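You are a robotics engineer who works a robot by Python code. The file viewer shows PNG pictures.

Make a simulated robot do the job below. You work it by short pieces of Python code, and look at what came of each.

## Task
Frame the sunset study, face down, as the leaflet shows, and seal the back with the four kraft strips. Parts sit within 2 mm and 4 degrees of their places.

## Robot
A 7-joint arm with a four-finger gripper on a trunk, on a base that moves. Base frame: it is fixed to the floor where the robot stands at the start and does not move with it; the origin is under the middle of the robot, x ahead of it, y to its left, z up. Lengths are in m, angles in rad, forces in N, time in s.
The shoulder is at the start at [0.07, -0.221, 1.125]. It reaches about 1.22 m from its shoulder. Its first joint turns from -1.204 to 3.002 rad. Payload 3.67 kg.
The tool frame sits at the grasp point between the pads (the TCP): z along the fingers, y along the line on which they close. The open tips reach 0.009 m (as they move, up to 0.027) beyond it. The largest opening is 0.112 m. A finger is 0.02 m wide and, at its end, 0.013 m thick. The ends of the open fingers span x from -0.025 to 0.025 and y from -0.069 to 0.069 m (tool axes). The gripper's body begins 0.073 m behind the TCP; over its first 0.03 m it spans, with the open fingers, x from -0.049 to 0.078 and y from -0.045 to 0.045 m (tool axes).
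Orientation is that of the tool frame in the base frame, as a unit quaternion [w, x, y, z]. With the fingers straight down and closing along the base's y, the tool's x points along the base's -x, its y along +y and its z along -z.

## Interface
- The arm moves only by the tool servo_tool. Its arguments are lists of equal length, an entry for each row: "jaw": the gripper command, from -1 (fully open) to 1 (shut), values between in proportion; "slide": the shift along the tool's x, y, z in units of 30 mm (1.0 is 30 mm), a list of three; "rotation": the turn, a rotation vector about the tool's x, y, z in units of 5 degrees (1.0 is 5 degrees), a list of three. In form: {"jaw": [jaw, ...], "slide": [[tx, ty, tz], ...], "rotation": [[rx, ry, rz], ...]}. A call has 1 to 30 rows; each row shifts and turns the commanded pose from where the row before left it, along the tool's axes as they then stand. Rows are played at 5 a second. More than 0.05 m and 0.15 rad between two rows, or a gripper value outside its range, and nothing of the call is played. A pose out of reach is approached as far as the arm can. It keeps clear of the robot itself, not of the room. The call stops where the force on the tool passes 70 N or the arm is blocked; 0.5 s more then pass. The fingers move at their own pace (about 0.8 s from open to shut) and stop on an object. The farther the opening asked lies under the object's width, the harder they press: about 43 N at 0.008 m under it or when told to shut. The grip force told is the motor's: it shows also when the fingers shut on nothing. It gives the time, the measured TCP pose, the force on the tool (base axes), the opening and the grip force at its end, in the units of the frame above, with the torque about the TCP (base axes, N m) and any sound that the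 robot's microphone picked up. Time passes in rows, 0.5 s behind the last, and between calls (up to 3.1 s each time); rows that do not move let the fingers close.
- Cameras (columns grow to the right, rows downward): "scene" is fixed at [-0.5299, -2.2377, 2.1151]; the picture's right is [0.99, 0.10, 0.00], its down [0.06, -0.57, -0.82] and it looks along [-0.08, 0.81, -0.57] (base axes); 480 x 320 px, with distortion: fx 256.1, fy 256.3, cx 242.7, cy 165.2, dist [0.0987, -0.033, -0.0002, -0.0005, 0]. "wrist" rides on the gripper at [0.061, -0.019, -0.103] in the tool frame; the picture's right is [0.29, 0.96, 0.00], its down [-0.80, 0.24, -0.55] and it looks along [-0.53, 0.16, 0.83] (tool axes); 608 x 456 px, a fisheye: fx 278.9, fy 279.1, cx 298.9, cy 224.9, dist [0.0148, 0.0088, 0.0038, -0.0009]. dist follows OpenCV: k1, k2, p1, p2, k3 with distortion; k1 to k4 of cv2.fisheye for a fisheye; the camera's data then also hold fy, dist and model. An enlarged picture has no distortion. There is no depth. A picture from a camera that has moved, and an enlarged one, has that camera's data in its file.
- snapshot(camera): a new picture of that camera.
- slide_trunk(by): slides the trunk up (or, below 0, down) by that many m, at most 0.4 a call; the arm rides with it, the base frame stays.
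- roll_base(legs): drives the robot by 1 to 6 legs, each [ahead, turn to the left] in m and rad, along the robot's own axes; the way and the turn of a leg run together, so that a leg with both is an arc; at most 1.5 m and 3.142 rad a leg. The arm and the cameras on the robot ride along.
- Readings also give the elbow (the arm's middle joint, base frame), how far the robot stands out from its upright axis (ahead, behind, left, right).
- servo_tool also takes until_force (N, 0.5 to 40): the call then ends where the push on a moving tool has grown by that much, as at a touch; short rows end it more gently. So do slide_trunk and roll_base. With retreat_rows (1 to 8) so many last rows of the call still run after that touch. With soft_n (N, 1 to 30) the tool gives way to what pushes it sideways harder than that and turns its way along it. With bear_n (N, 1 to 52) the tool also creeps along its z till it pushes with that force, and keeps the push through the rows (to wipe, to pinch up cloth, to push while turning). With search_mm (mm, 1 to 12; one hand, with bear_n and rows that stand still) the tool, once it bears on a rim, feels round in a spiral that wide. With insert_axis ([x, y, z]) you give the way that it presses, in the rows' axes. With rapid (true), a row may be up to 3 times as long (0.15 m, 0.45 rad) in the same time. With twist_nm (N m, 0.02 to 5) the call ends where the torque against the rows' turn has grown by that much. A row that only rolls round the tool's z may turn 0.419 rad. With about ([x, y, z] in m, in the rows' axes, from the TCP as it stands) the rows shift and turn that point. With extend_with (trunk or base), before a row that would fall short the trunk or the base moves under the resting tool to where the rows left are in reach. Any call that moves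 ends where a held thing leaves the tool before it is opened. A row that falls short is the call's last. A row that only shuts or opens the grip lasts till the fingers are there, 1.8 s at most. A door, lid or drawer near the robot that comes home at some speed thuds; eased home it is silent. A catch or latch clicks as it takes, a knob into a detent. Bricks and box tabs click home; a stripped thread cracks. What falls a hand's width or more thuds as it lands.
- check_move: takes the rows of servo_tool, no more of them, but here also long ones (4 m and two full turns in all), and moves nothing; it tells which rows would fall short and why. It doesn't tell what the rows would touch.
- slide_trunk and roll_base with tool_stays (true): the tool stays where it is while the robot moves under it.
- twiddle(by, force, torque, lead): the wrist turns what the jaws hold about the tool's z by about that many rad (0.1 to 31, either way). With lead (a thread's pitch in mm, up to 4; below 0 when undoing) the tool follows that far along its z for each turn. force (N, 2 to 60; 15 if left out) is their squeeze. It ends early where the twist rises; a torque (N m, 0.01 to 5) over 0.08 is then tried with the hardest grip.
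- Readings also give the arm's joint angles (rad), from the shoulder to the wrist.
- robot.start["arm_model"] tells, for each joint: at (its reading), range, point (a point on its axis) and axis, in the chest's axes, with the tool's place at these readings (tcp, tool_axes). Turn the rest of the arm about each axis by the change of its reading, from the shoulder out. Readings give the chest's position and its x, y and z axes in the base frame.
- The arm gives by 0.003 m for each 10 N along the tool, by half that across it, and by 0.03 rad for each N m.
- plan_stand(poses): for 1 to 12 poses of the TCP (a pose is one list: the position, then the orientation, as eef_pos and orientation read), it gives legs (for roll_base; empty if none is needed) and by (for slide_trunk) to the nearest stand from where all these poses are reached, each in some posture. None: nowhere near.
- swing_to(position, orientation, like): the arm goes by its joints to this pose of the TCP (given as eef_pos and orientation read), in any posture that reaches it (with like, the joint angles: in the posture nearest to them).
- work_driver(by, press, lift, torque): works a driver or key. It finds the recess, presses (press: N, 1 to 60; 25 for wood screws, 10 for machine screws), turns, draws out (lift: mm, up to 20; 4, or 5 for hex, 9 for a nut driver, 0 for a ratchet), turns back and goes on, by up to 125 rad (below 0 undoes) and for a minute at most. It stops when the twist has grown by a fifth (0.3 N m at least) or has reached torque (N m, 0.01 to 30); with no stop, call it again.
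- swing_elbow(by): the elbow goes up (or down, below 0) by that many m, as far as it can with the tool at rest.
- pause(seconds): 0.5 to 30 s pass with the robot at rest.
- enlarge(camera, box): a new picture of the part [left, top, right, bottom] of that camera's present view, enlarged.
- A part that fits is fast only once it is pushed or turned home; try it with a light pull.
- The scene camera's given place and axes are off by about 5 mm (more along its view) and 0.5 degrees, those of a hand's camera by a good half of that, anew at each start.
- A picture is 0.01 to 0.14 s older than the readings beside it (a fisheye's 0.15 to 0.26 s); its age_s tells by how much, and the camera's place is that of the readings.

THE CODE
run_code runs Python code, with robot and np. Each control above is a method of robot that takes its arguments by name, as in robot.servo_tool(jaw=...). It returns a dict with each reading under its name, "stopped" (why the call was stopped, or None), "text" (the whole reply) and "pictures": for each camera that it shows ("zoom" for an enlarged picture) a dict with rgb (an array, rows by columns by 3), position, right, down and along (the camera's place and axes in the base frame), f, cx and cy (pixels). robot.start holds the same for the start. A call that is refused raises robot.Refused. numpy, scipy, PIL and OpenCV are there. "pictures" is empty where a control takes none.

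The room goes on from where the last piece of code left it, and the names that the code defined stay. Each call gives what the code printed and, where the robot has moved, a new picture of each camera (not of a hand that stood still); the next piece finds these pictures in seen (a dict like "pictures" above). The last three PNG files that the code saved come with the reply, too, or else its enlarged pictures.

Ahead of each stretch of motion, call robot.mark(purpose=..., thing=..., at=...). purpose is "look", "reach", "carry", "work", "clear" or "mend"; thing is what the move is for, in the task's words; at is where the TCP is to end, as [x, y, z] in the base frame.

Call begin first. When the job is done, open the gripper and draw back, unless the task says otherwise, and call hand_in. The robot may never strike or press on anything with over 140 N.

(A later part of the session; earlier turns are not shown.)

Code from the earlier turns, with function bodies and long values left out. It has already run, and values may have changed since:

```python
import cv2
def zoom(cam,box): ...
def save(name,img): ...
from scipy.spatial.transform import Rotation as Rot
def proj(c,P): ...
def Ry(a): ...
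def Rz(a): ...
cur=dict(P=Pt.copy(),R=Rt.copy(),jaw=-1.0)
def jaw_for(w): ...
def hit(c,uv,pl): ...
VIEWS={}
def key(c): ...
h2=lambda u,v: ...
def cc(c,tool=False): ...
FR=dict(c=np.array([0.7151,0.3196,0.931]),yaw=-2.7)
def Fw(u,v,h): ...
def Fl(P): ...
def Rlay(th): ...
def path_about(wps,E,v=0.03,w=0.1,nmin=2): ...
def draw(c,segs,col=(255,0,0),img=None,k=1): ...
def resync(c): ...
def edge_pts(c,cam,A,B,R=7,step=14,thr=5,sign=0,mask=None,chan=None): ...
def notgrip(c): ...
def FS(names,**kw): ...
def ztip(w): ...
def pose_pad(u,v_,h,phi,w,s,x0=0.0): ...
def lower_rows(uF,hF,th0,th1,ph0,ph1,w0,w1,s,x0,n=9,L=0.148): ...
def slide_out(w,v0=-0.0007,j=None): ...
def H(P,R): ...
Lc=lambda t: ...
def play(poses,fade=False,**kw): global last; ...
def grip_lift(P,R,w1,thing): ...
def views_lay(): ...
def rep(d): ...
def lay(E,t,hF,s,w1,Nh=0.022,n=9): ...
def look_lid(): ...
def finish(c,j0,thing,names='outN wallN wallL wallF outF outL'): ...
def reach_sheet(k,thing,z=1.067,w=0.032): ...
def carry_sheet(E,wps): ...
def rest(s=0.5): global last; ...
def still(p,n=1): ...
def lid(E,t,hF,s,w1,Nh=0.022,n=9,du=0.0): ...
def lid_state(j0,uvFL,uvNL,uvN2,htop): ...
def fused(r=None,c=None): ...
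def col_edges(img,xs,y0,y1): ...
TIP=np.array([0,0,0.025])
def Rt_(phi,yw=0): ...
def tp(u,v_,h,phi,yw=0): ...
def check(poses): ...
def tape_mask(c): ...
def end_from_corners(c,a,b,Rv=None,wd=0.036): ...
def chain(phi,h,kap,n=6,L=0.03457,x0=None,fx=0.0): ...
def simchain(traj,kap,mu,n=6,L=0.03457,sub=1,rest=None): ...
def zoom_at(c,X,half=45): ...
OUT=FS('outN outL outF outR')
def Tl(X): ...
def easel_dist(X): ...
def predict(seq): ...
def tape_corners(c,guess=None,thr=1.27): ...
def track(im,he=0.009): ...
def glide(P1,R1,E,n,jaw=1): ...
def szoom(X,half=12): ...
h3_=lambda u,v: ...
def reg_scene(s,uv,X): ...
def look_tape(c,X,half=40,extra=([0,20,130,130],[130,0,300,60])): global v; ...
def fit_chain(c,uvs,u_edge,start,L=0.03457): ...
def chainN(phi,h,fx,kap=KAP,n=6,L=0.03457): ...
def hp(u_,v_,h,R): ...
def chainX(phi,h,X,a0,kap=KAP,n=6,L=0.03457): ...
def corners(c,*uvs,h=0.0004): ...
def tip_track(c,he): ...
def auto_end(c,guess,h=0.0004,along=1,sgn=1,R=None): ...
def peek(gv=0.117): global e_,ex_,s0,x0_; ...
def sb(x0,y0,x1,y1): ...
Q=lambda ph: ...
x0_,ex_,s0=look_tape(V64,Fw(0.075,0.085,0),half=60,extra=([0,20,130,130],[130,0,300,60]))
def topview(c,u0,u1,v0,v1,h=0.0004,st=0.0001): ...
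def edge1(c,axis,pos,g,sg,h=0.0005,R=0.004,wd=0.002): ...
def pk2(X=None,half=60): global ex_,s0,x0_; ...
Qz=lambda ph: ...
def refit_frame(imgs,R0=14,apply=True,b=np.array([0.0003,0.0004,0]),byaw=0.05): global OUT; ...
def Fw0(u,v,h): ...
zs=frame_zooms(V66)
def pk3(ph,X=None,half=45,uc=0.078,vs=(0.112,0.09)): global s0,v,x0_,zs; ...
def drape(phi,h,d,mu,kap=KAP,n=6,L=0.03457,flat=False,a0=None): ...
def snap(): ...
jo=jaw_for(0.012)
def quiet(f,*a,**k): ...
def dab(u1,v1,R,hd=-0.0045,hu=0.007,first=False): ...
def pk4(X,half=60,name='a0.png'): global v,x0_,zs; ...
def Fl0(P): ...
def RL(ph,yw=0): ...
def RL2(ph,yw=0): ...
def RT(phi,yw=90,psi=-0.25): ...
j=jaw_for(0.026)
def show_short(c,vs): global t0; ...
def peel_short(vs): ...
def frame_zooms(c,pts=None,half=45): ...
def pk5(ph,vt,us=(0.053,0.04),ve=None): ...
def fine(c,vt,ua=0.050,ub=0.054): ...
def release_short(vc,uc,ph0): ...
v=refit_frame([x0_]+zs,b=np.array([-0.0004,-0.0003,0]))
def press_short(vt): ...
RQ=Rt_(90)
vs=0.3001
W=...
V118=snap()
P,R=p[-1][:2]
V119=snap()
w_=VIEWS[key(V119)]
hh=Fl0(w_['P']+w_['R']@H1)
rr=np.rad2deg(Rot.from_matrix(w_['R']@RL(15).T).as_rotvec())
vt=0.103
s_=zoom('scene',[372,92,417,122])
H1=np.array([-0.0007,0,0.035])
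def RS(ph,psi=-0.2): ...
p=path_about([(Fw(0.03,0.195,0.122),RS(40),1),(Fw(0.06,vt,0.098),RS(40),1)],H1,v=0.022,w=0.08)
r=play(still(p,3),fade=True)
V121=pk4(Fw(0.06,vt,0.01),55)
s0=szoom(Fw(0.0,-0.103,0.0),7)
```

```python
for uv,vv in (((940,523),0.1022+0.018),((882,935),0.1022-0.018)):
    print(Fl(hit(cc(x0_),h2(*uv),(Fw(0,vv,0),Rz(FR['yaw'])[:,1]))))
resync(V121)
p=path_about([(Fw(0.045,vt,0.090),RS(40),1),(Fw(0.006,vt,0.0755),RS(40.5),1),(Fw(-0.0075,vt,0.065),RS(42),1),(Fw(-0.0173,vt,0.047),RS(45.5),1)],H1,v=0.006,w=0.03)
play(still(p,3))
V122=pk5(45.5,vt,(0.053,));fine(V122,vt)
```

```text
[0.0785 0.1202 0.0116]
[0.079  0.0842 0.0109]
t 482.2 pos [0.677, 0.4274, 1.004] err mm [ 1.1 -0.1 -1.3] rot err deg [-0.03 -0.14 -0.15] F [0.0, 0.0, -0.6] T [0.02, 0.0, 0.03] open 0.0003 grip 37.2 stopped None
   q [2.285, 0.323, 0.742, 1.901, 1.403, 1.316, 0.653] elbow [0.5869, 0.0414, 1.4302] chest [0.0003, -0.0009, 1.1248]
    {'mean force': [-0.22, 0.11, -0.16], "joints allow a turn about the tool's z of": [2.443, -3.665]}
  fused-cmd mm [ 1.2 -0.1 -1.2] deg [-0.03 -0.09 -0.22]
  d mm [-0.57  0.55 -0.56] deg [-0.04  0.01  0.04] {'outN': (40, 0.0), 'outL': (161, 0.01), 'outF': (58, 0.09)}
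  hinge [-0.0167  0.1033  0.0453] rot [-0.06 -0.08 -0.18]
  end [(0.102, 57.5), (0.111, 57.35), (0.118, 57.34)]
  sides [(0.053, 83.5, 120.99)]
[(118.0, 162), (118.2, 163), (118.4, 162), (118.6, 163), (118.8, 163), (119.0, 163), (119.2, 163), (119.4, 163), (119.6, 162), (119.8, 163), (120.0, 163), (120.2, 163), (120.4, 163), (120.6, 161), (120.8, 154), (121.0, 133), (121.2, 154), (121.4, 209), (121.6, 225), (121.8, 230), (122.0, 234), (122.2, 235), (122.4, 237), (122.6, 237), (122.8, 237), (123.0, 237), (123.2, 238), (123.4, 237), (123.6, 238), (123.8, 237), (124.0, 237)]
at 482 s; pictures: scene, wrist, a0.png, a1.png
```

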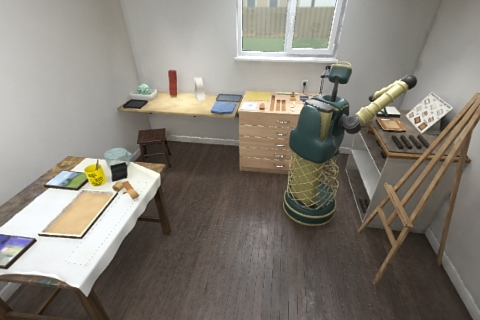

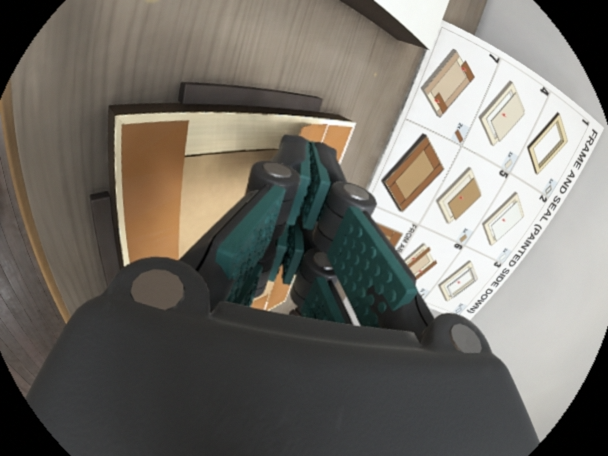

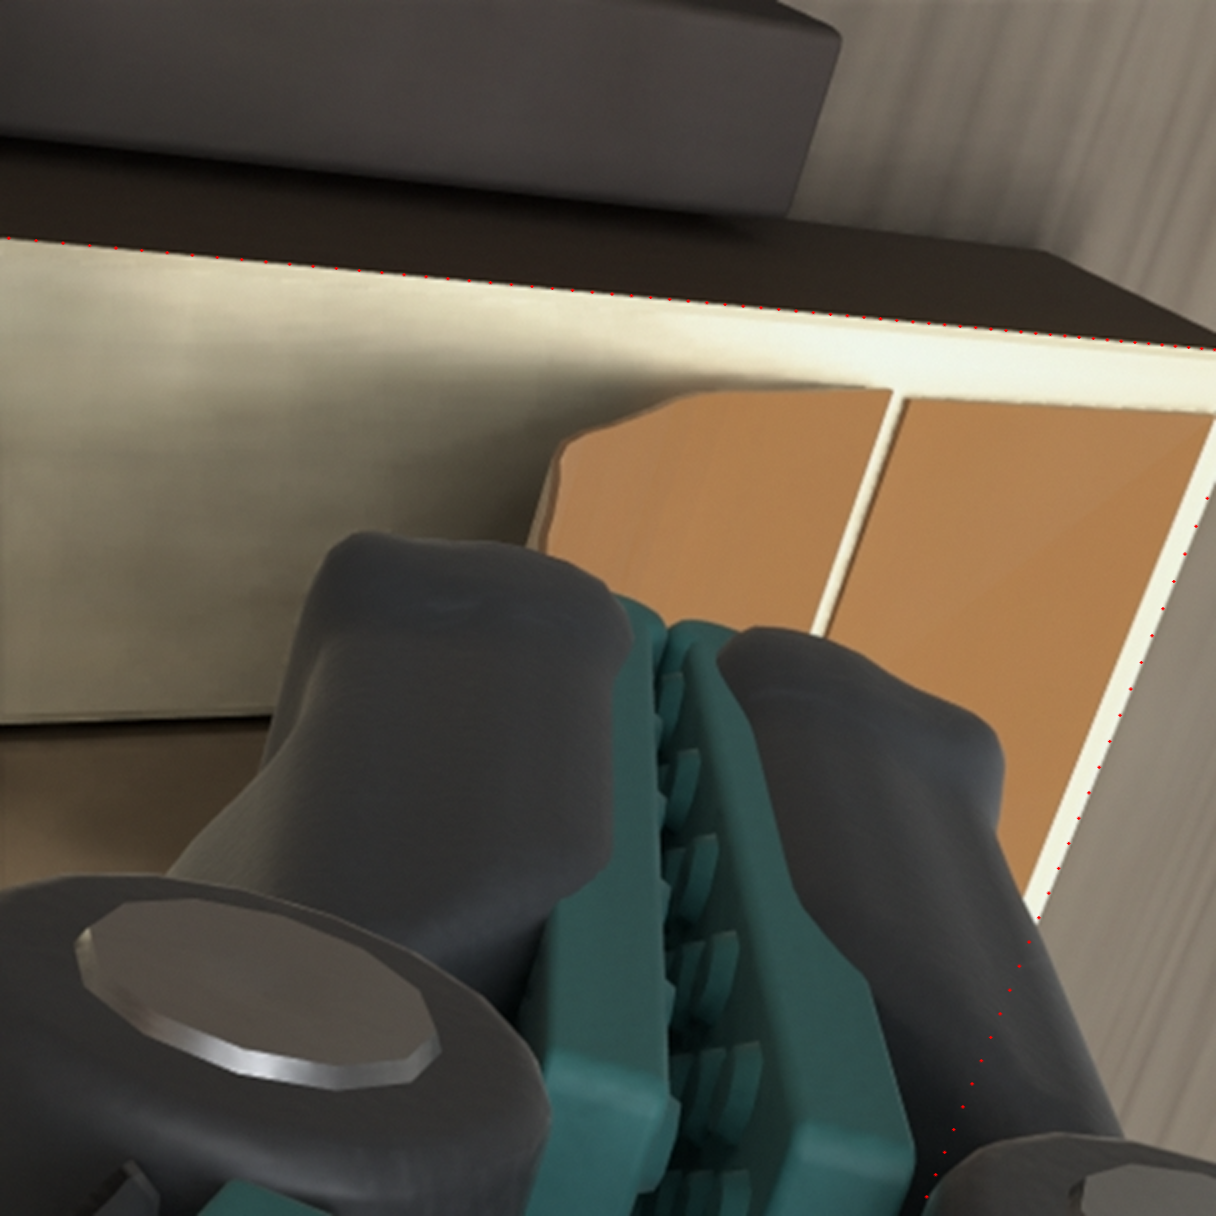

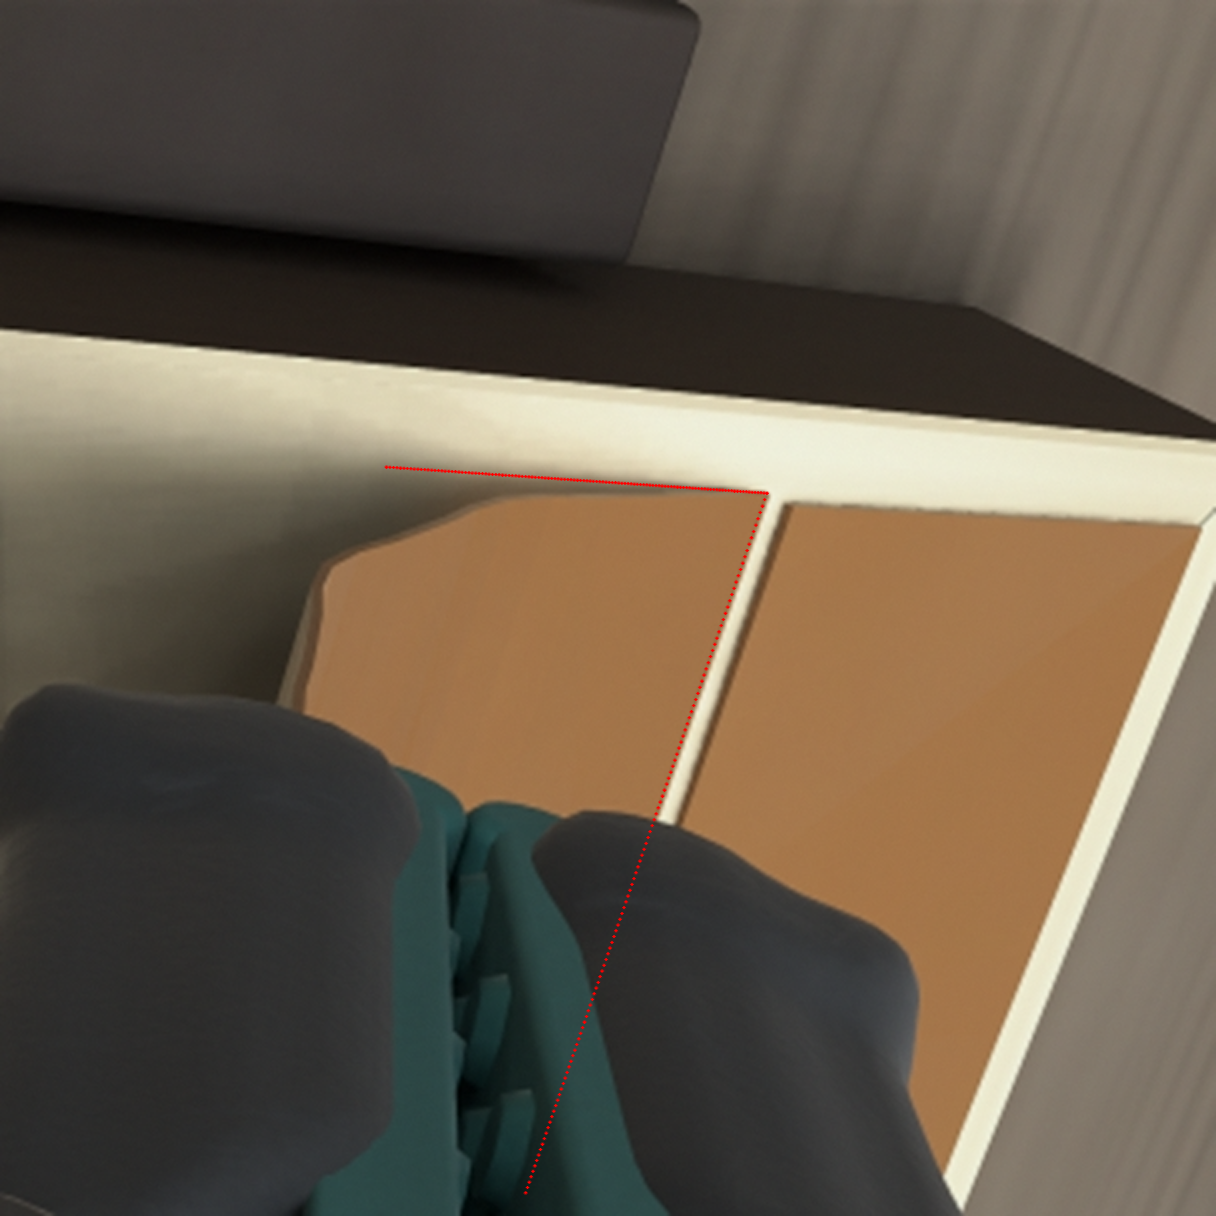

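```python
vt=0.103
robot.mark(purpose="carry",thing="kraft strip",at=list(map(float,Fw(-0.0225,vt,0.035))))
p=path_about([(Fw(-0.0225,vt,0.035),RS(47.7),1)],H1,v=0.003,w=0.03); r=play(still(p,3)); V=pk5(47.7,vt,(0.053,0.04)); fine(V,vt)
```

```text
t 484.1 pos [0.6736, 0.4274, 0.9929] err mm [ 2.  -0.3 -1.3] rot err deg [-0.19 -0.44 -0.36] F [0.2, -0.4, -1.4] T [-0.09, 0.01, -0.12] open 0.0003 grip 37.6 stopped None
   q [2.271, 0.33, 0.749, 1.899, 1.421, 1.302, 0.648] elbow [0.5939, 0.0437, 1.4255] chest [0.0003, -0.001, 1.1248]
    {'mean force': [0.23, -0.99, -0.09], "joints allow a turn about the tool's z of": [2.443, -3.665]}
  fused-cmd mm [ 1.7 -0.6 -0.3] deg [-0.12 -0.36 -0.36]
  d mm [-0.65  0.99  0.17] deg [-0.   -0.01  0.08] {'outN': (34, 0.01), 'outL': (118, 0.01), 'outF': (53, -0.02)}
  hinge [-0.0213  0.1033  0.035 ] rot [-0.12 -0.36 -0.28]
  end [(0.102, 57.89), (0.111, 56.44), (0.118, 54.91)]
  sides [(0.053, 86.22, 120.13), (0.04, 82.13, 120.12)]
[(118.0, 168), (118.2, 168), (118.4, 168), (118.6, 168), (118.8, 168), (119.0, 168), (119.2, 169), (119.4, 168), (119.6, 168), (119.8, 167), (120.0, 159), (120.2, 124), (120.4, 159), (120.6, 218), (120.8, 234), (121.0, 244), (121.2, 248), (121.4, 250), (121.6, 251), (121.8, 252), (122.0, 253), (122.2, 254), (122.4, 254), (122.6, 254), (122.8, 254), (123.0, 254), (123.2, 254), (123.4, 254), (123.6, 254), (123.8, 254), (124.0, 254)]
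at 484 s; pictures: scene, wrist, a0.png, a1.png
```

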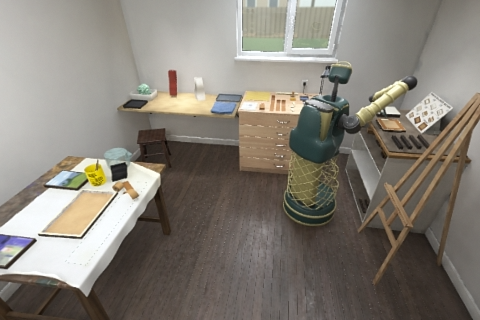

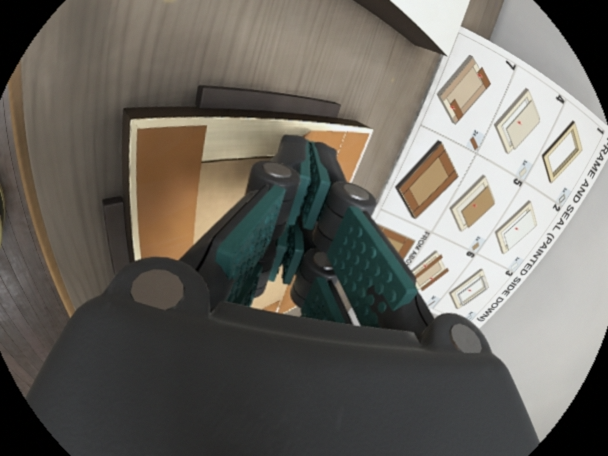

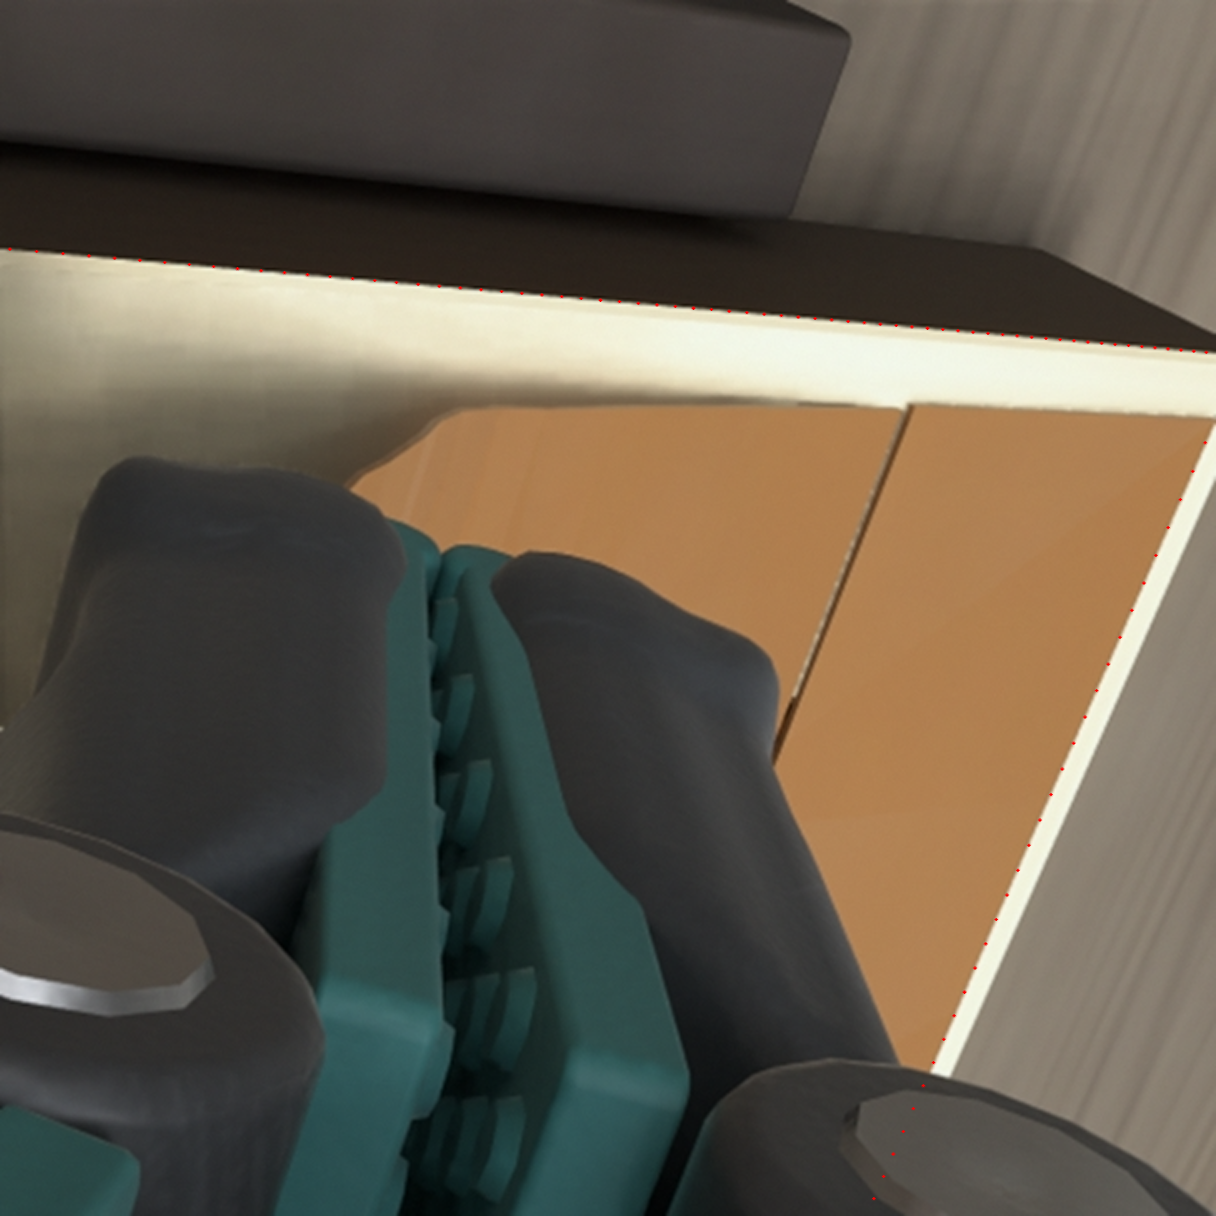

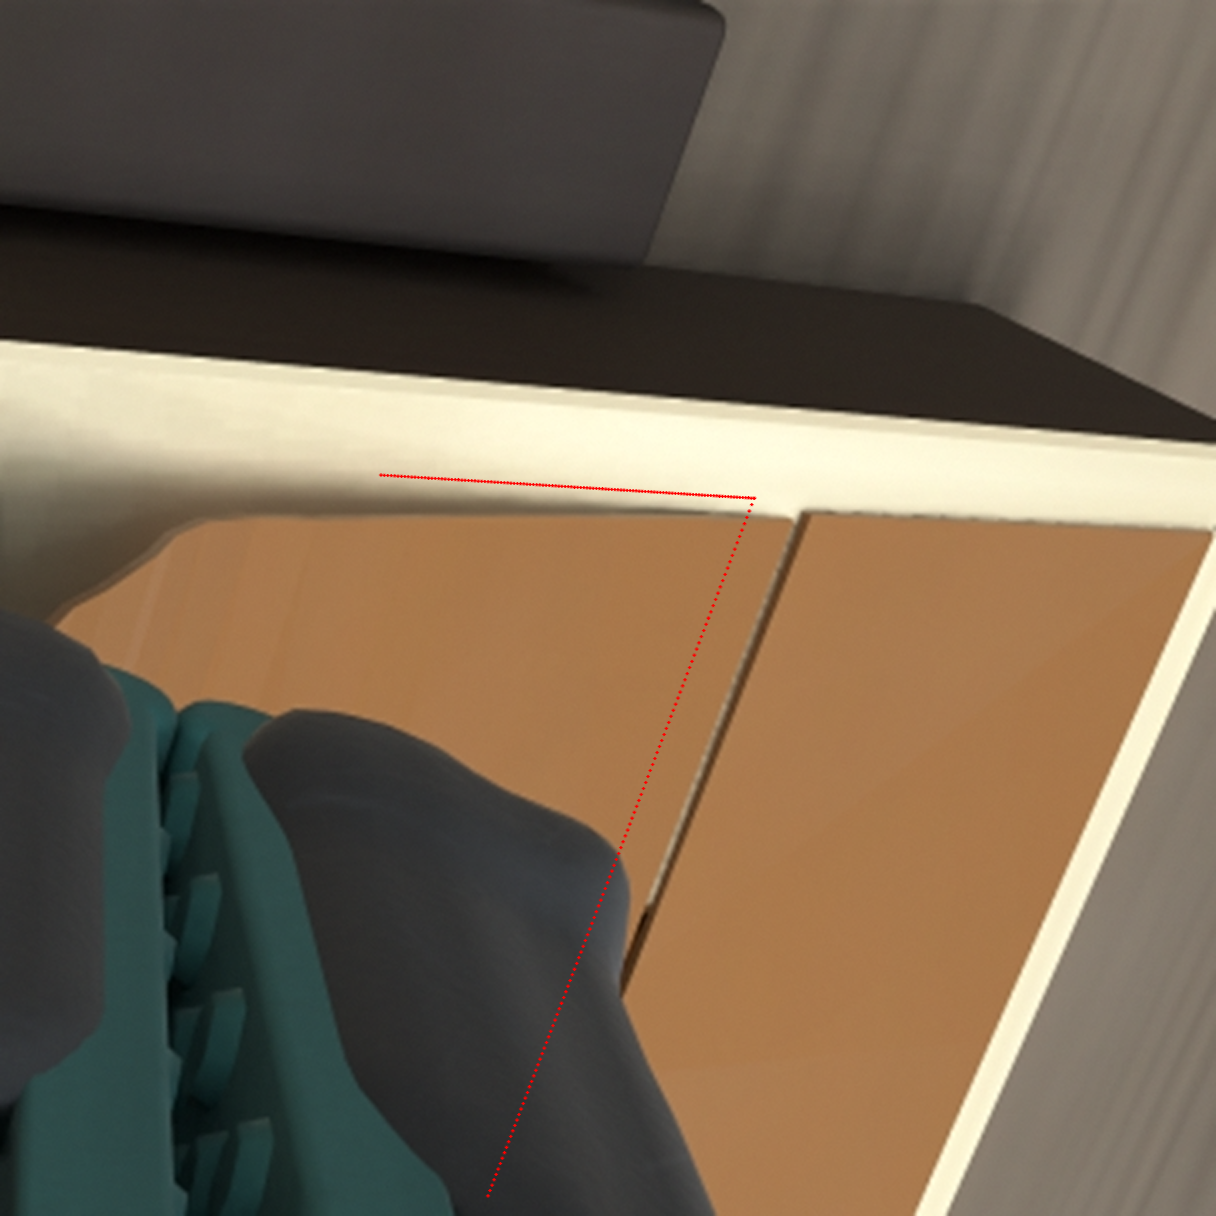

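```python
import inspect
z4=zoom_at(V,Fw(0.058,vt+0.011,0),12)
save('a1.png',cv2.resize(z4['rgb'],None,fx=2,fy=2,interpolation=cv2.INTER_CUBIC))
for vv in (0.110,0.118):
    im,a,b=topview(z4,0.056,0.062,vv-0.001,vv+0.001,h=0.0008)
    print([(round(float(x)*1e3,1),int(y)) for x,y in zip(a[::1],im[...,1].mean(1)[::1])])
print(Fl(z4['position']))
```

```text
[(56.0, 110), (56.1, 110), (56.2, 110), (56.3, 110), (56.4, 110), (56.5, 110), (56.6, 110), (56.7, 110), (56.8, 111), (56.9, 110), (57.0, 110), (57.1, 110), (57.2, 110), (57.3, 110), (57.4, 110), (57.5, 111), (57.6, 110), (57.7, 110), (57.8, 110), (57.9, 110), (58.0, 110), (58.1, 110), (58.2, 111), (58.3, 111), (58.4, 110), (58.5, 110), (58.6, 110), (58.7, 111), (58.8, 111), (58.9, 111), (59.0, 111), (59.1, 110), (59.2, 110), (59.3, 110), (59.4, 110), (59.5, 110), (59.6, 111), (59.7, 111), (59.8, 110), (59.9, 110), (60.0, 110), (60.1, 111), (60.2, 115), (60.3, 119), (60.4, 123), (60.5, 124), (60.6, 119), (60.7, 107), (60.8, 93), (60.9, 77), (61.0, 65), (61.1, 58), (61.2, 55), (61.3, 58), (61.4, 67), (61.5, 79), (61.6, 94), (61.7, 106), (61.8, 113), (61.9, 116)]
[(56.0, 110), (56.1, 110), (56.2, 110), (56.3, 110), (56.4, 110), (56.5, 110), (56.6, 110), (56.7, 110), (56.8, 110), (56.9, 110), (57.0, 110), (57.1, 110), (57.2, 110), (57.3, 110), (57.4, 110), (57.5, 111), (57.6, 111), (57.7, 110), (57.8, 110), (57.9, 110), (58.0, 110), (58.1, 110), (58.2, 110), (58.3, 110), (58.4, 111), (58.5, 111), (58.6, 110), (58.7, 110), (58.8, 110), (58.9, 110), (59.0, 110), (59.1, 110), (59.2, 110), (59.3, 110), (59.4, 110), (59.5, 110), (59.6, 110), (59.7, 110), (59.8, 110), (59.9, 110), (60.0, 110), (60.1, 112), (60.2, 114), (60.3, 116), (60.4, 117), (60.5, 113), (60.6, 105), (60.7, 93), (60.8, 80), (60.9, 69), (61.0, 61), (61.1, 56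), (61.2, 55), (61.3, 57), (61.4, 64), (61.5, 76), (61.6, 91), (61.7, 103), (61.8, 111), (61.9, 115)]
[-0.1276  0.1654  0.1234]
at 484 s; pictures: a1.png
```

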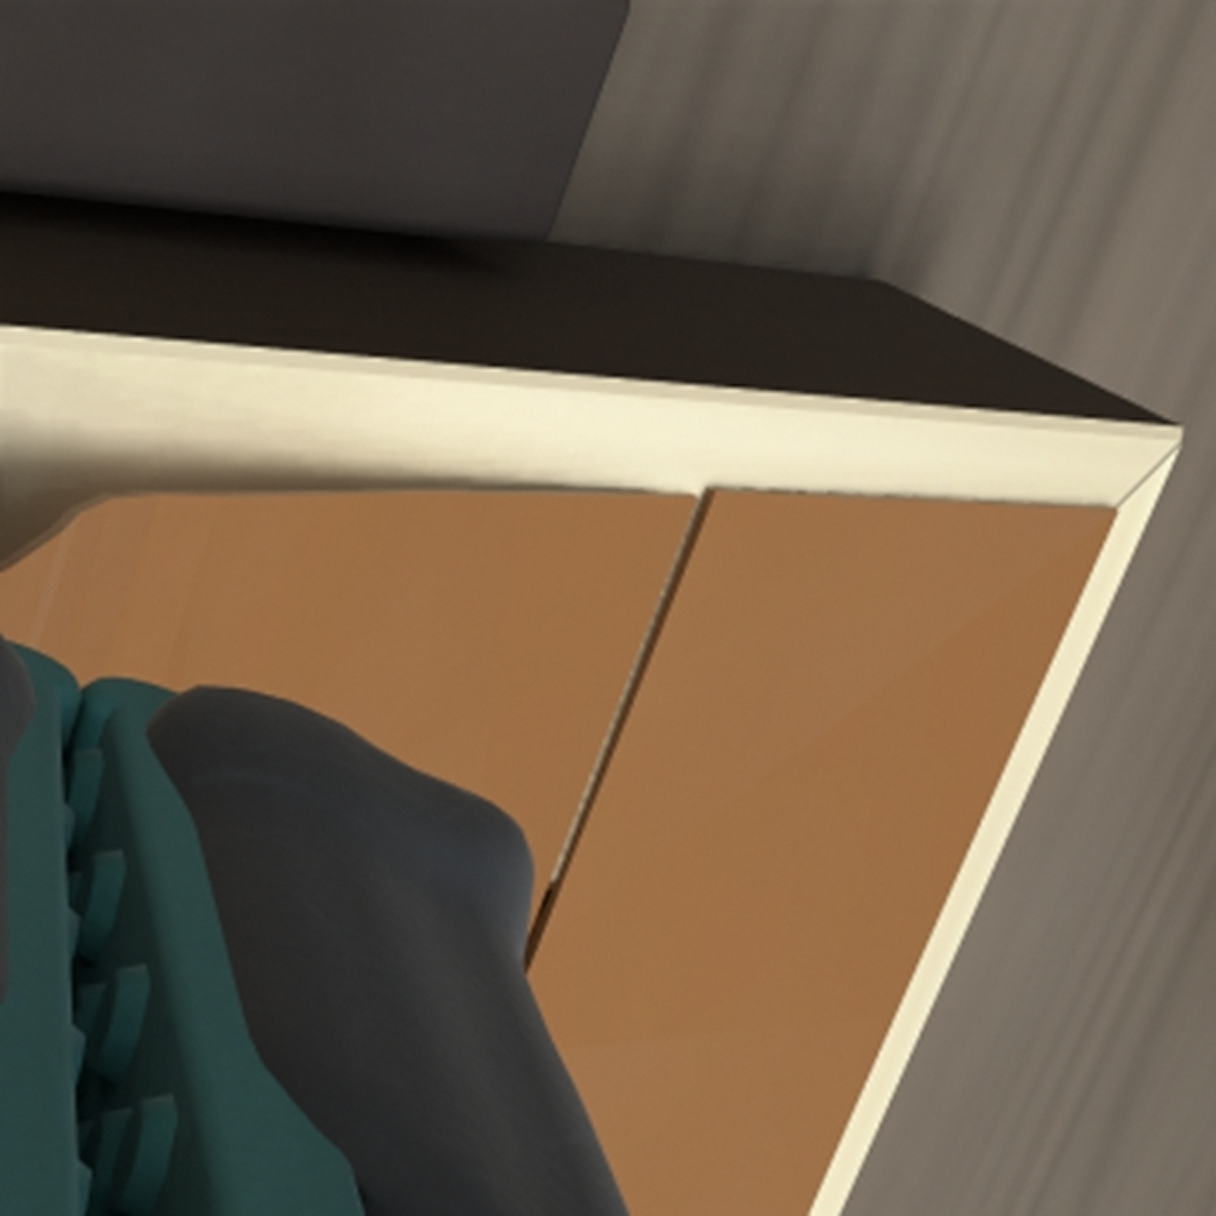

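```python
vw=VIEWS[key(V)]; v2=VIEWS[key(V122)]
print((v2['Pe']-v2['P'])*1e3, np.rad2deg(Rot.from_matrix(v2['Re']@v2['R'].T).as_rotvec()))
print((vw['Pe']-vw['P'])*1e3)
for vv in (0.118,0.110,0.10):
    print('frame far edge',edge1(z4,0,vv,0.102,-1,h=0.0,R=0.004,wd=0.001),'long outer',edge1(z4,0,vv,0.098,1,h=0.0008,R=0.004,wd=0.001),'long inner',edge1(z4,0,vv,0.0615,1,h=0.0008,R=0.001,wd=0.001))
for i,z in enumerate(zs[:2]): save(f'b{i}.png',draw(z,OUT.values(),k=1))
print(len(zs))
```

```text
[-0.569   0.5531 -0.5626] [-0.0373  0.012   0.0399]
[-0.6538  0.9914  0.1674]
frame far edge 102.92 long outer 98.13 long inner 61.56
frame far edge 102.91 long outer 98.07 long inner 61.54
frame far edge 102.88 long outer 98.0 long inner 61.51
6
at 484 s; pictures: b0.png, b1.png
```

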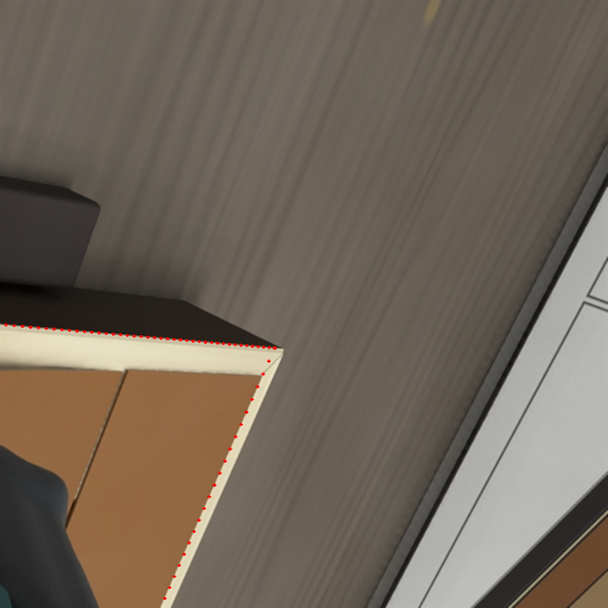

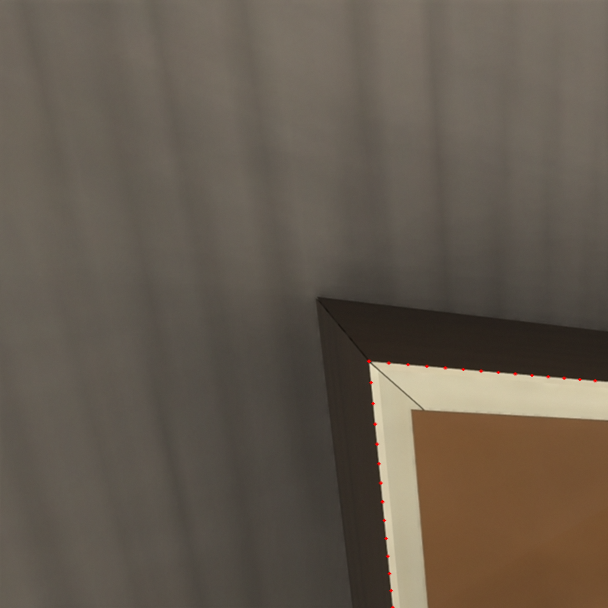

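```python
_edge_pts=edge_pts
def edge_pts_in(c,cam,A,B,R=7,mask=None):
    t=np.linspace(0.01,0.99,1500);Pp=A+t[:,None]*(B-A)
    ok=((Pp-cam['position'])@cam['along'])>0.02
    if ok.sum()<2: return []
    Pp=Pp[ok];uv=proj(cam,Pp);H,W=c['rgb'].shape[:2]
    m=(uv[:,0]>R+4)&(uv[:,0]<W-R-5)&(uv[:,1]>R+4)&(uv[:,1]<H-R-5)
    if m.sum()<2: return []
    uv=uv[m];Pp=Pp[m];d=uv[-1]-uv[0];n=np.array([-d[1],d[0]])
    X=Pp[len(Pp)//2];w=FR['c']-(A+B)/2;w[2]=0
    sg=np.sign((proj(cam,X+0.01*w)[0]-proj(cam,X)[0])@n)
    return _edge_pts(c,cam,A,B,R,sign=sg,mask=mask)
src=inspect.getsource(refit_frame).replace('edge_pts(','edge_pts_in(')
exec(src)
v=refit_frame([x0_,z4]+zs,apply=False)
print('hinge',Tl(H1))
for vv in (0.118,0.110,0.10):
    print('frame far edge',edge1(z4,0,vv,0.100,-1,h=0.0,R=0.004,wd=0.001),'long outer',edge1(z4,0,vv,0.096,1,h=0.0008,R=0.004,wd=0.001),'long inner',edge1(z4,0,vv,0.0596,1,h=0.0008,R=0.001,wd=0.001))
for vv in (0.110,0.118):
    im,a,b=topview(z4,0.057,0.0605,vv-0.001,vv+0.001,h=0.0008)
    print([(round(float(x)*1e3,1),int(y)) for x,y in zip(a[::1],im[...,1].mean(1)[::1])])
for u_ in (0.055,0.052,0.065,0.08):
    print(u_,edge1(z4,1,u_,0.121,1,h=0.0,R=0.003,wd=0.001))
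save('a0.png',draw(z4,list(OUT.values())+[(Fw(0.03,vt+0.018,0.0008),Fw(0.057,vt+0.018,0.0008)),(Fw(0.057,vt+0.018,0.0008),Fw(0.057,vt-0.018,0.0008))],k=2))
```

```text
d mm [-0.22  0.35 -1.84] deg [-0.01  0.03  0.07] {'outN': (34, -0.01), 'outL': (159, 0.01), 'outF': (81, 0.0)}
hinge [-0.0208  0.1027  0.033 ]
frame far edge 99.49 long outer 94.76 long inner 58.86
frame far edge 99.48 long outer 94.7 long inner 58.84
frame far edge 99.45 long outer 94.63 long inner 58.83
[(57.0, 111), (57.1, 110), (57.2, 110), (57.3, 110), (57.4, 111), (57.5, 114), (57.6, 119), (57.7, 124), (57.8, 125), (57.9, 119), (58.0, 108), (58.1, 93), (58.2, 77), (58.3, 65), (58.4, 57), (58.5, 55), (58.6, 59), (58.7, 68), (58.8, 82), (58.9, 96), (59.0, 108), (59.1, 114), (59.2, 116), (59.3, 116), (59.4, 115), (59.5, 114), (59.6, 114), (59.7, 114), (59.8, 114), (59.9, 114), (60.0, 114), (60.1, 114), (60.2, 114), (60.3, 114), (60.4, 114)]
[(57.0, 110), (57.1, 110), (57.2, 110), (57.3, 110), (57.4, 111), (57.5, 114), (57.6, 116), (57.7, 117), (57.8, 114), (57.9, 105), (58.0, 93), (58.1, 80), (58.2, 68), (58.3, 61), (58.4, 56), (58.5, 55), (58.6, 58), (58.7, 66), (58.8, 78), (58.9, 93), (59.0, 105), (59.1, 112), (59.2, 115), (59.3, 115), (59.4, 114), (59.5, 113), (59.6, 113), (59.7, 113), (59.8, 113), (59.9, 113), (60.0, 113), (60.1, 113), (60.2, 113), (60.3, 113), (60.4, 113)]
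0.055 120.24
0.052 120.27
0.065 120.63
0.08 120.73
at 484 s; pictures: a0.png
```

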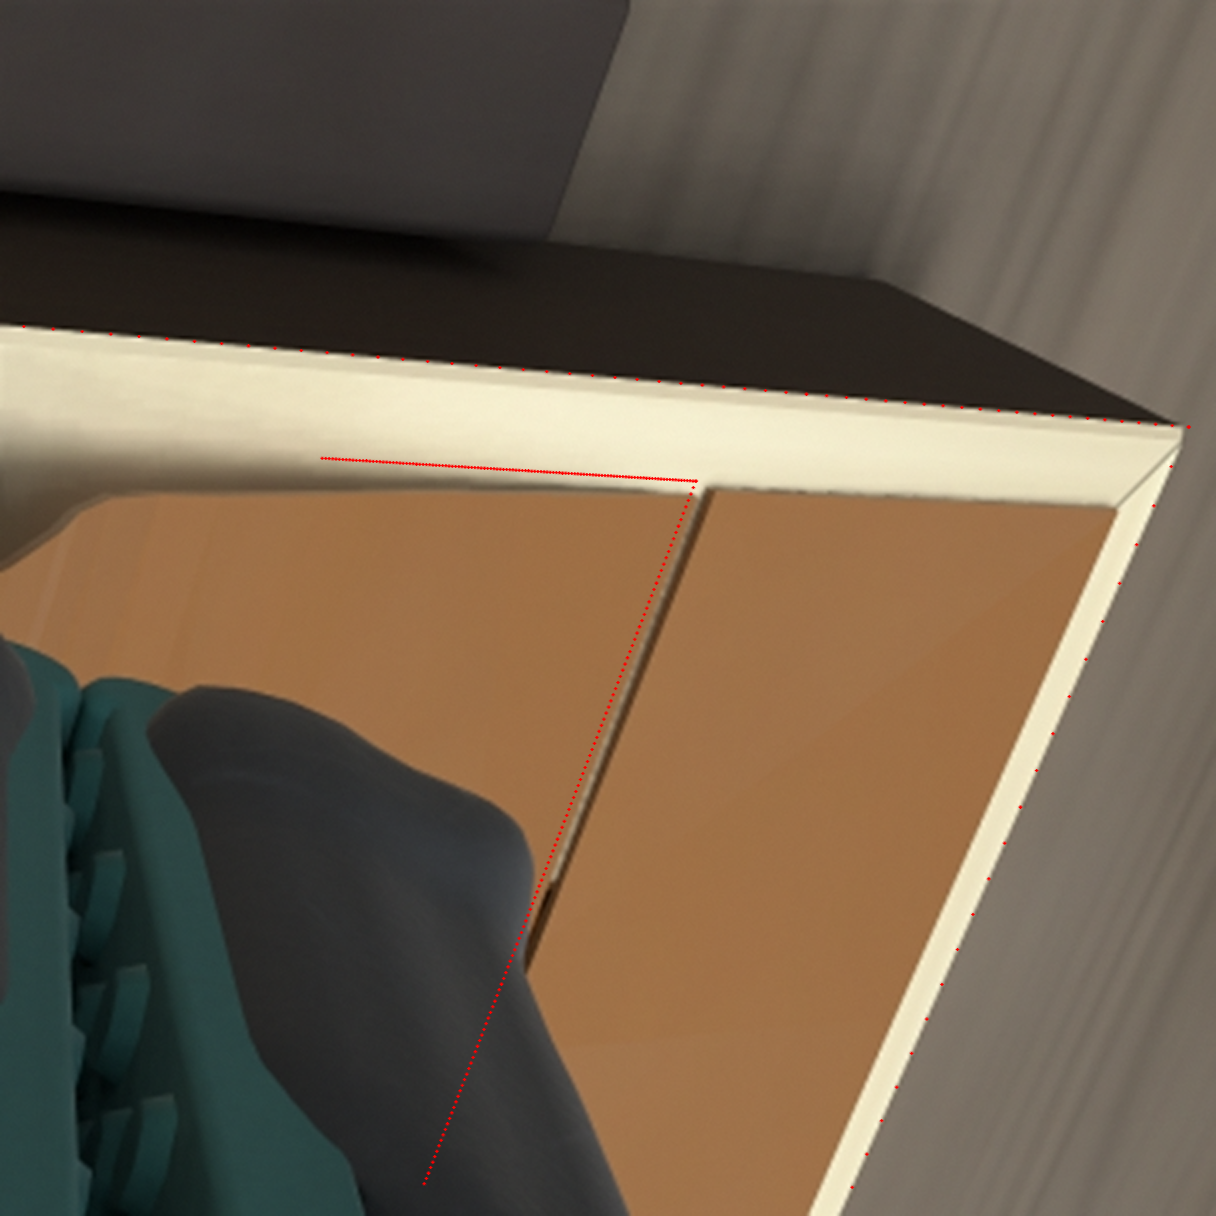

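```python
robot.mark(purpose="carry",thing="short kraft strip",at=[float(x) for x in Fw(-0.0263,vt,0.026)-RS(50.2)@H1])
p=path_about([(Fw(-0.0263,vt,0.026),RS(50.2),1)],H1,v=0.004,w=0.03); r=play(still(p,2)); V=pk5(50.2,vt,(0.053,0.04))
def endm():
    global z4
    z4=zoom_at(V,Fw(0.058,vt+0.011,0),12)
    vv=0.114
    print('frame far edge',edge1(z4,0,vv,0.100,-1,h=0.0,R=0.004,wd=0.001),'long outer',edge1(z4,0,vv,0.096,1,h=0.0005,R=0.004,wd=0.001),'long inner',edge1(z4,0,vv,0.0596,1,h=0.0005,R=0.001,wd=0.001))
    im,a,b=topview(z4,0.0565,0.0605,vv-0.002,vv+0.002,h=0.0005)
    print([(round(float(x)*1e3,1),int(y)) for x,y in zip(a[::1],im[...,1].mean(1)[::1])])
    print([(u_,edge1(z4,1,u_,0.121,1,h=0.0,R=0.003,wd=0.001)) for u_ in (0.036,0.04,0.045,0.052,0.055,0.065,0.08)])
    save('a0.png',draw(z4,list(OUT.values())+[(Fw(0.03,vt+0.018,0.0005),Fw(0.057,vt+0.018,0.0005)),(Fw(0.057,vt+0.018,0.0005),Fw(0.057,vt-0.018,0.0005))],k=2))
endm()
```

```text
t 485.4 pos [0.6711, 0.4259, 0.9846] err mm [ 2.1 -2.  -1.6] rot err deg [-0.01 -0.59 -0.35] F [0.5, -1.8, -1.4] T [-0.19, 0.0, -0.21] open 0.0003 grip 36.9 stopped None
   q [2.257, 0.342, 0.757, 1.897, 1.438, 1.285, 0.637] elbow [0.5988, 0.038, 1.4184] chest [0.0002, -0.0012, 1.1249]
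    {'mean force': [-0.2, -2.59, -0.35], "joints allow a turn about the tool's z of": [2.443, -3.491]}
  fused-cmd mm [ 1.6 -1.2 -1.8] deg [ 0.01 -0.51 -0.37]
  d mm [-0.56  0.89 -1.07] deg [-0.02  0.03  0.07] {'outN': (31, -0.01), 'outL': (118, -0.01), 'outF': (53, -0.0)}
  hinge [-0.025   0.1027  0.0233] rot [-0.01 -0.48 -0.3 ]
  end [(0.102, 57.98), (0.111, 57.68), (0.118, 57.56)]
  sides [(0.053, 82.87, 120.31), (0.04, 82.08, 120.33)]
frame far edge 99.58 long outer 95.38 long inner 59.44
[(56.5, 111), (56.6, 111), (56.7, 111), (56.8, 111), (56.9, 111), (57.0, 111), (57.1, 111), (57.2, 111), (57.3, 111), (57.4, 111), (57.5, 111), (57.6, 111), (57.7, 111), (57.8, 111), (57.9, 111), (58.0, 111), (58.1, 111), (58.2, 109), (58.3, 105), (58.4, 100), (58.5, 93), (58.6, 85), (58.7, 76), (58.8, 67), (58.9, 60), (59.0, 55), (59.1, 54), (59.2, 57), (59.3, 66), (59.4, 79), (59.5, 94), (59.6, 106), (59.7, 113), (59.8, 116), (59.9, 116), (60.0, 115), (60.1, 114), (60.2, 114), (60.3, 114), (60.4, 114)]
[(0.036, 120.27), (0.04, 120.27), (0.045, 120.26), (0.052, 120.28), (0.055, 120.29), (0.065, 120.62), (0.08, 120.71)]
at 485 s; pictures: scene, wrist, a1.png, a0.png
```

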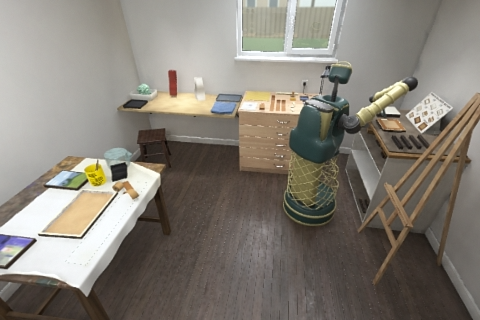

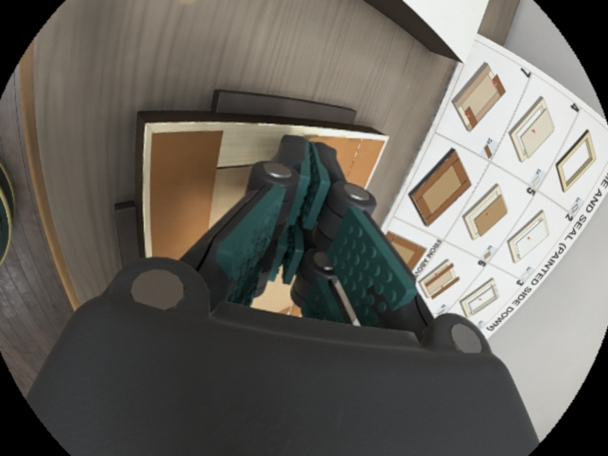

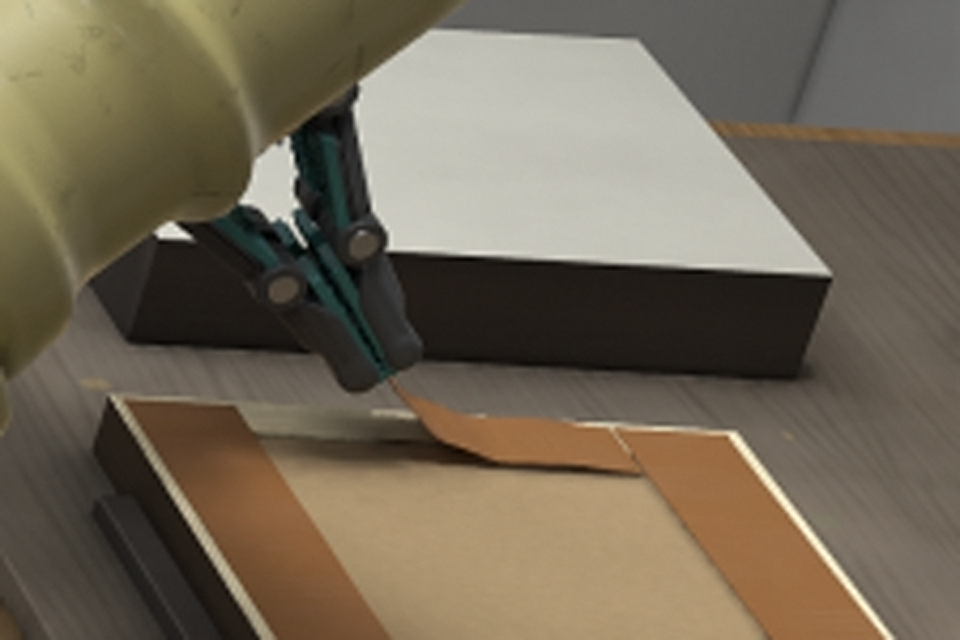

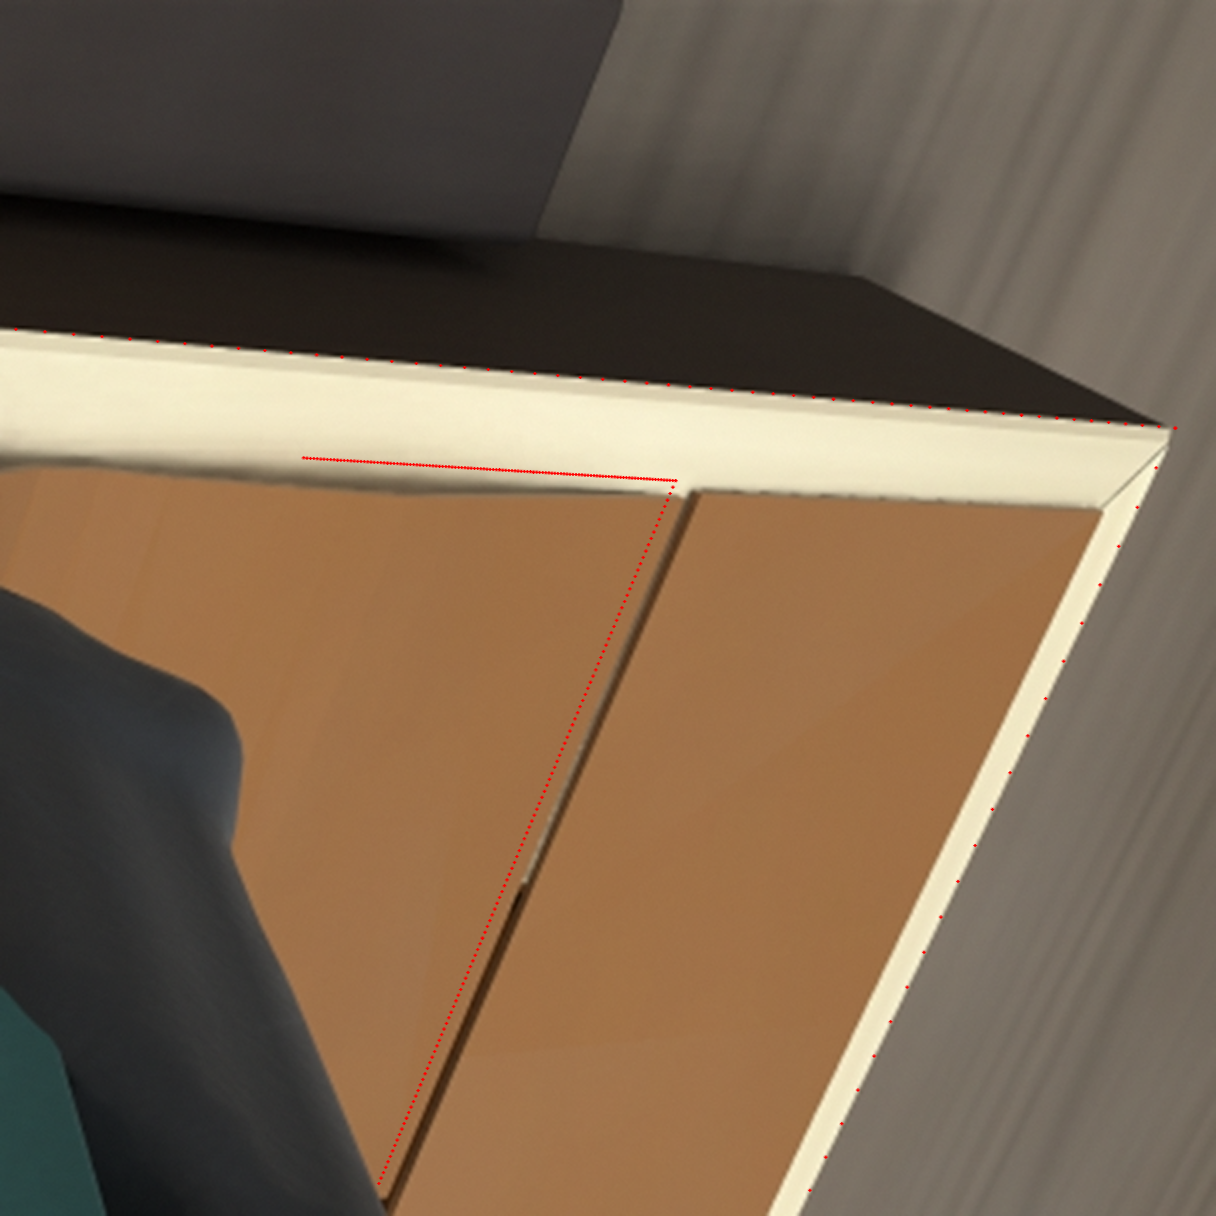

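```python
robot.mark(purpose='clear',thing='short kraft strip',at=[float(x) for x in Fw(-0.064,vt,0.019)-RS(64)@TIP])
play([(cur['P'],cur['R'],jo)]*4)
p=path_about([(Fw(-0.044,vt,0.022),RS(56),jo),(Fw(-0.064,vt,0.0195),RS(64),jo)],TIP,v=0.007,w=0.04)
predict(p);play(still(p,2))
V=pk4(Fw(0,vt,0),75)
s0=szoom(Fw(0.0,vt,0.01),10);save('a1.png',cv2.resize(s0['rgb'],None,fx=2,fy=2,interpolation=cv2.INTER_CUBIC))
print([(u_,edge1(x0_,1,u_,0.121,1,h=0.0,R=0.003,wd=0.001)) for u_ in (-0.08,-0.055,-0.045,-0.03,-0.015,0,0.02,0.04,0.052,0.065,0.08)])
```

```text
t 486.8 pos [0.6704, 0.4289, 0.9852] err mm [ 1.4  1.  -1. ] rot err deg [-0.01 -0.59 -0.35] F [-0.2, 0.1, 0.0] T [0.04, -0.04, 0.03] open 0.0118 grip 0.1 stopped None
   q [2.258, 0.34, 0.757, 1.894, 1.44, 1.285, 0.635] elbow [0.5988, 0.038, 1.4184] chest [0.0003, -0.0009, 1.1248]
    {'mean force': [-0.26, 0.11, -0.03], "joints allow a turn about the tool's z of": [2.443, -3.491]}
   [2.22 0.42 0.84 1.87 1.62 1.23 0.51] 0.0 [0.624 0.016 1.399] easel 0.537
t 488.9 pos [0.6441, 0.428, 0.9743] err mm [ 1.4 -0.5 -1. ] rot err deg [ 0.07 -0.35 -0.17] F [-0.3, -0.3, 0.8] T [-0.03, -0.01, -0.03] open 0.0118 grip 0.0 stopped None
   q [2.222, 0.415, 0.836, 1.873, 1.621, 1.237, 0.508] elbow [0.624, 0.0173, 1.3982] chest [0.0003, -0.0009, 1.1248]
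    {'mean force': [-0.1, 0.37, -0.27], "joints allow a turn about the tool's z of": [2.443, -3.491]}
  fused-cmd mm [ 1.6 -0.6 -0.2] deg [-0.01 -0.3  -0.23]
  d mm [-1.04  0.45 -0.39] deg [-0.06  0.01 -0.03] {'outN': (18, 0.06), 'outL': (117, 0.01), 'outF': (71, -0.01)}
[(-0.08, 118.2), (-0.055, 121.55), (-0.045, 121.43), (-0.03, 121.46), (-0.015, 121.34), (0, 121.32), (0.02, 121.21), (0.04, 121.04), (0.052, 120.99), (0.065, 120.5), (0.08, 120.62)]
at 489 s; pictures: scene, wrist, a0.png, a1.png
```

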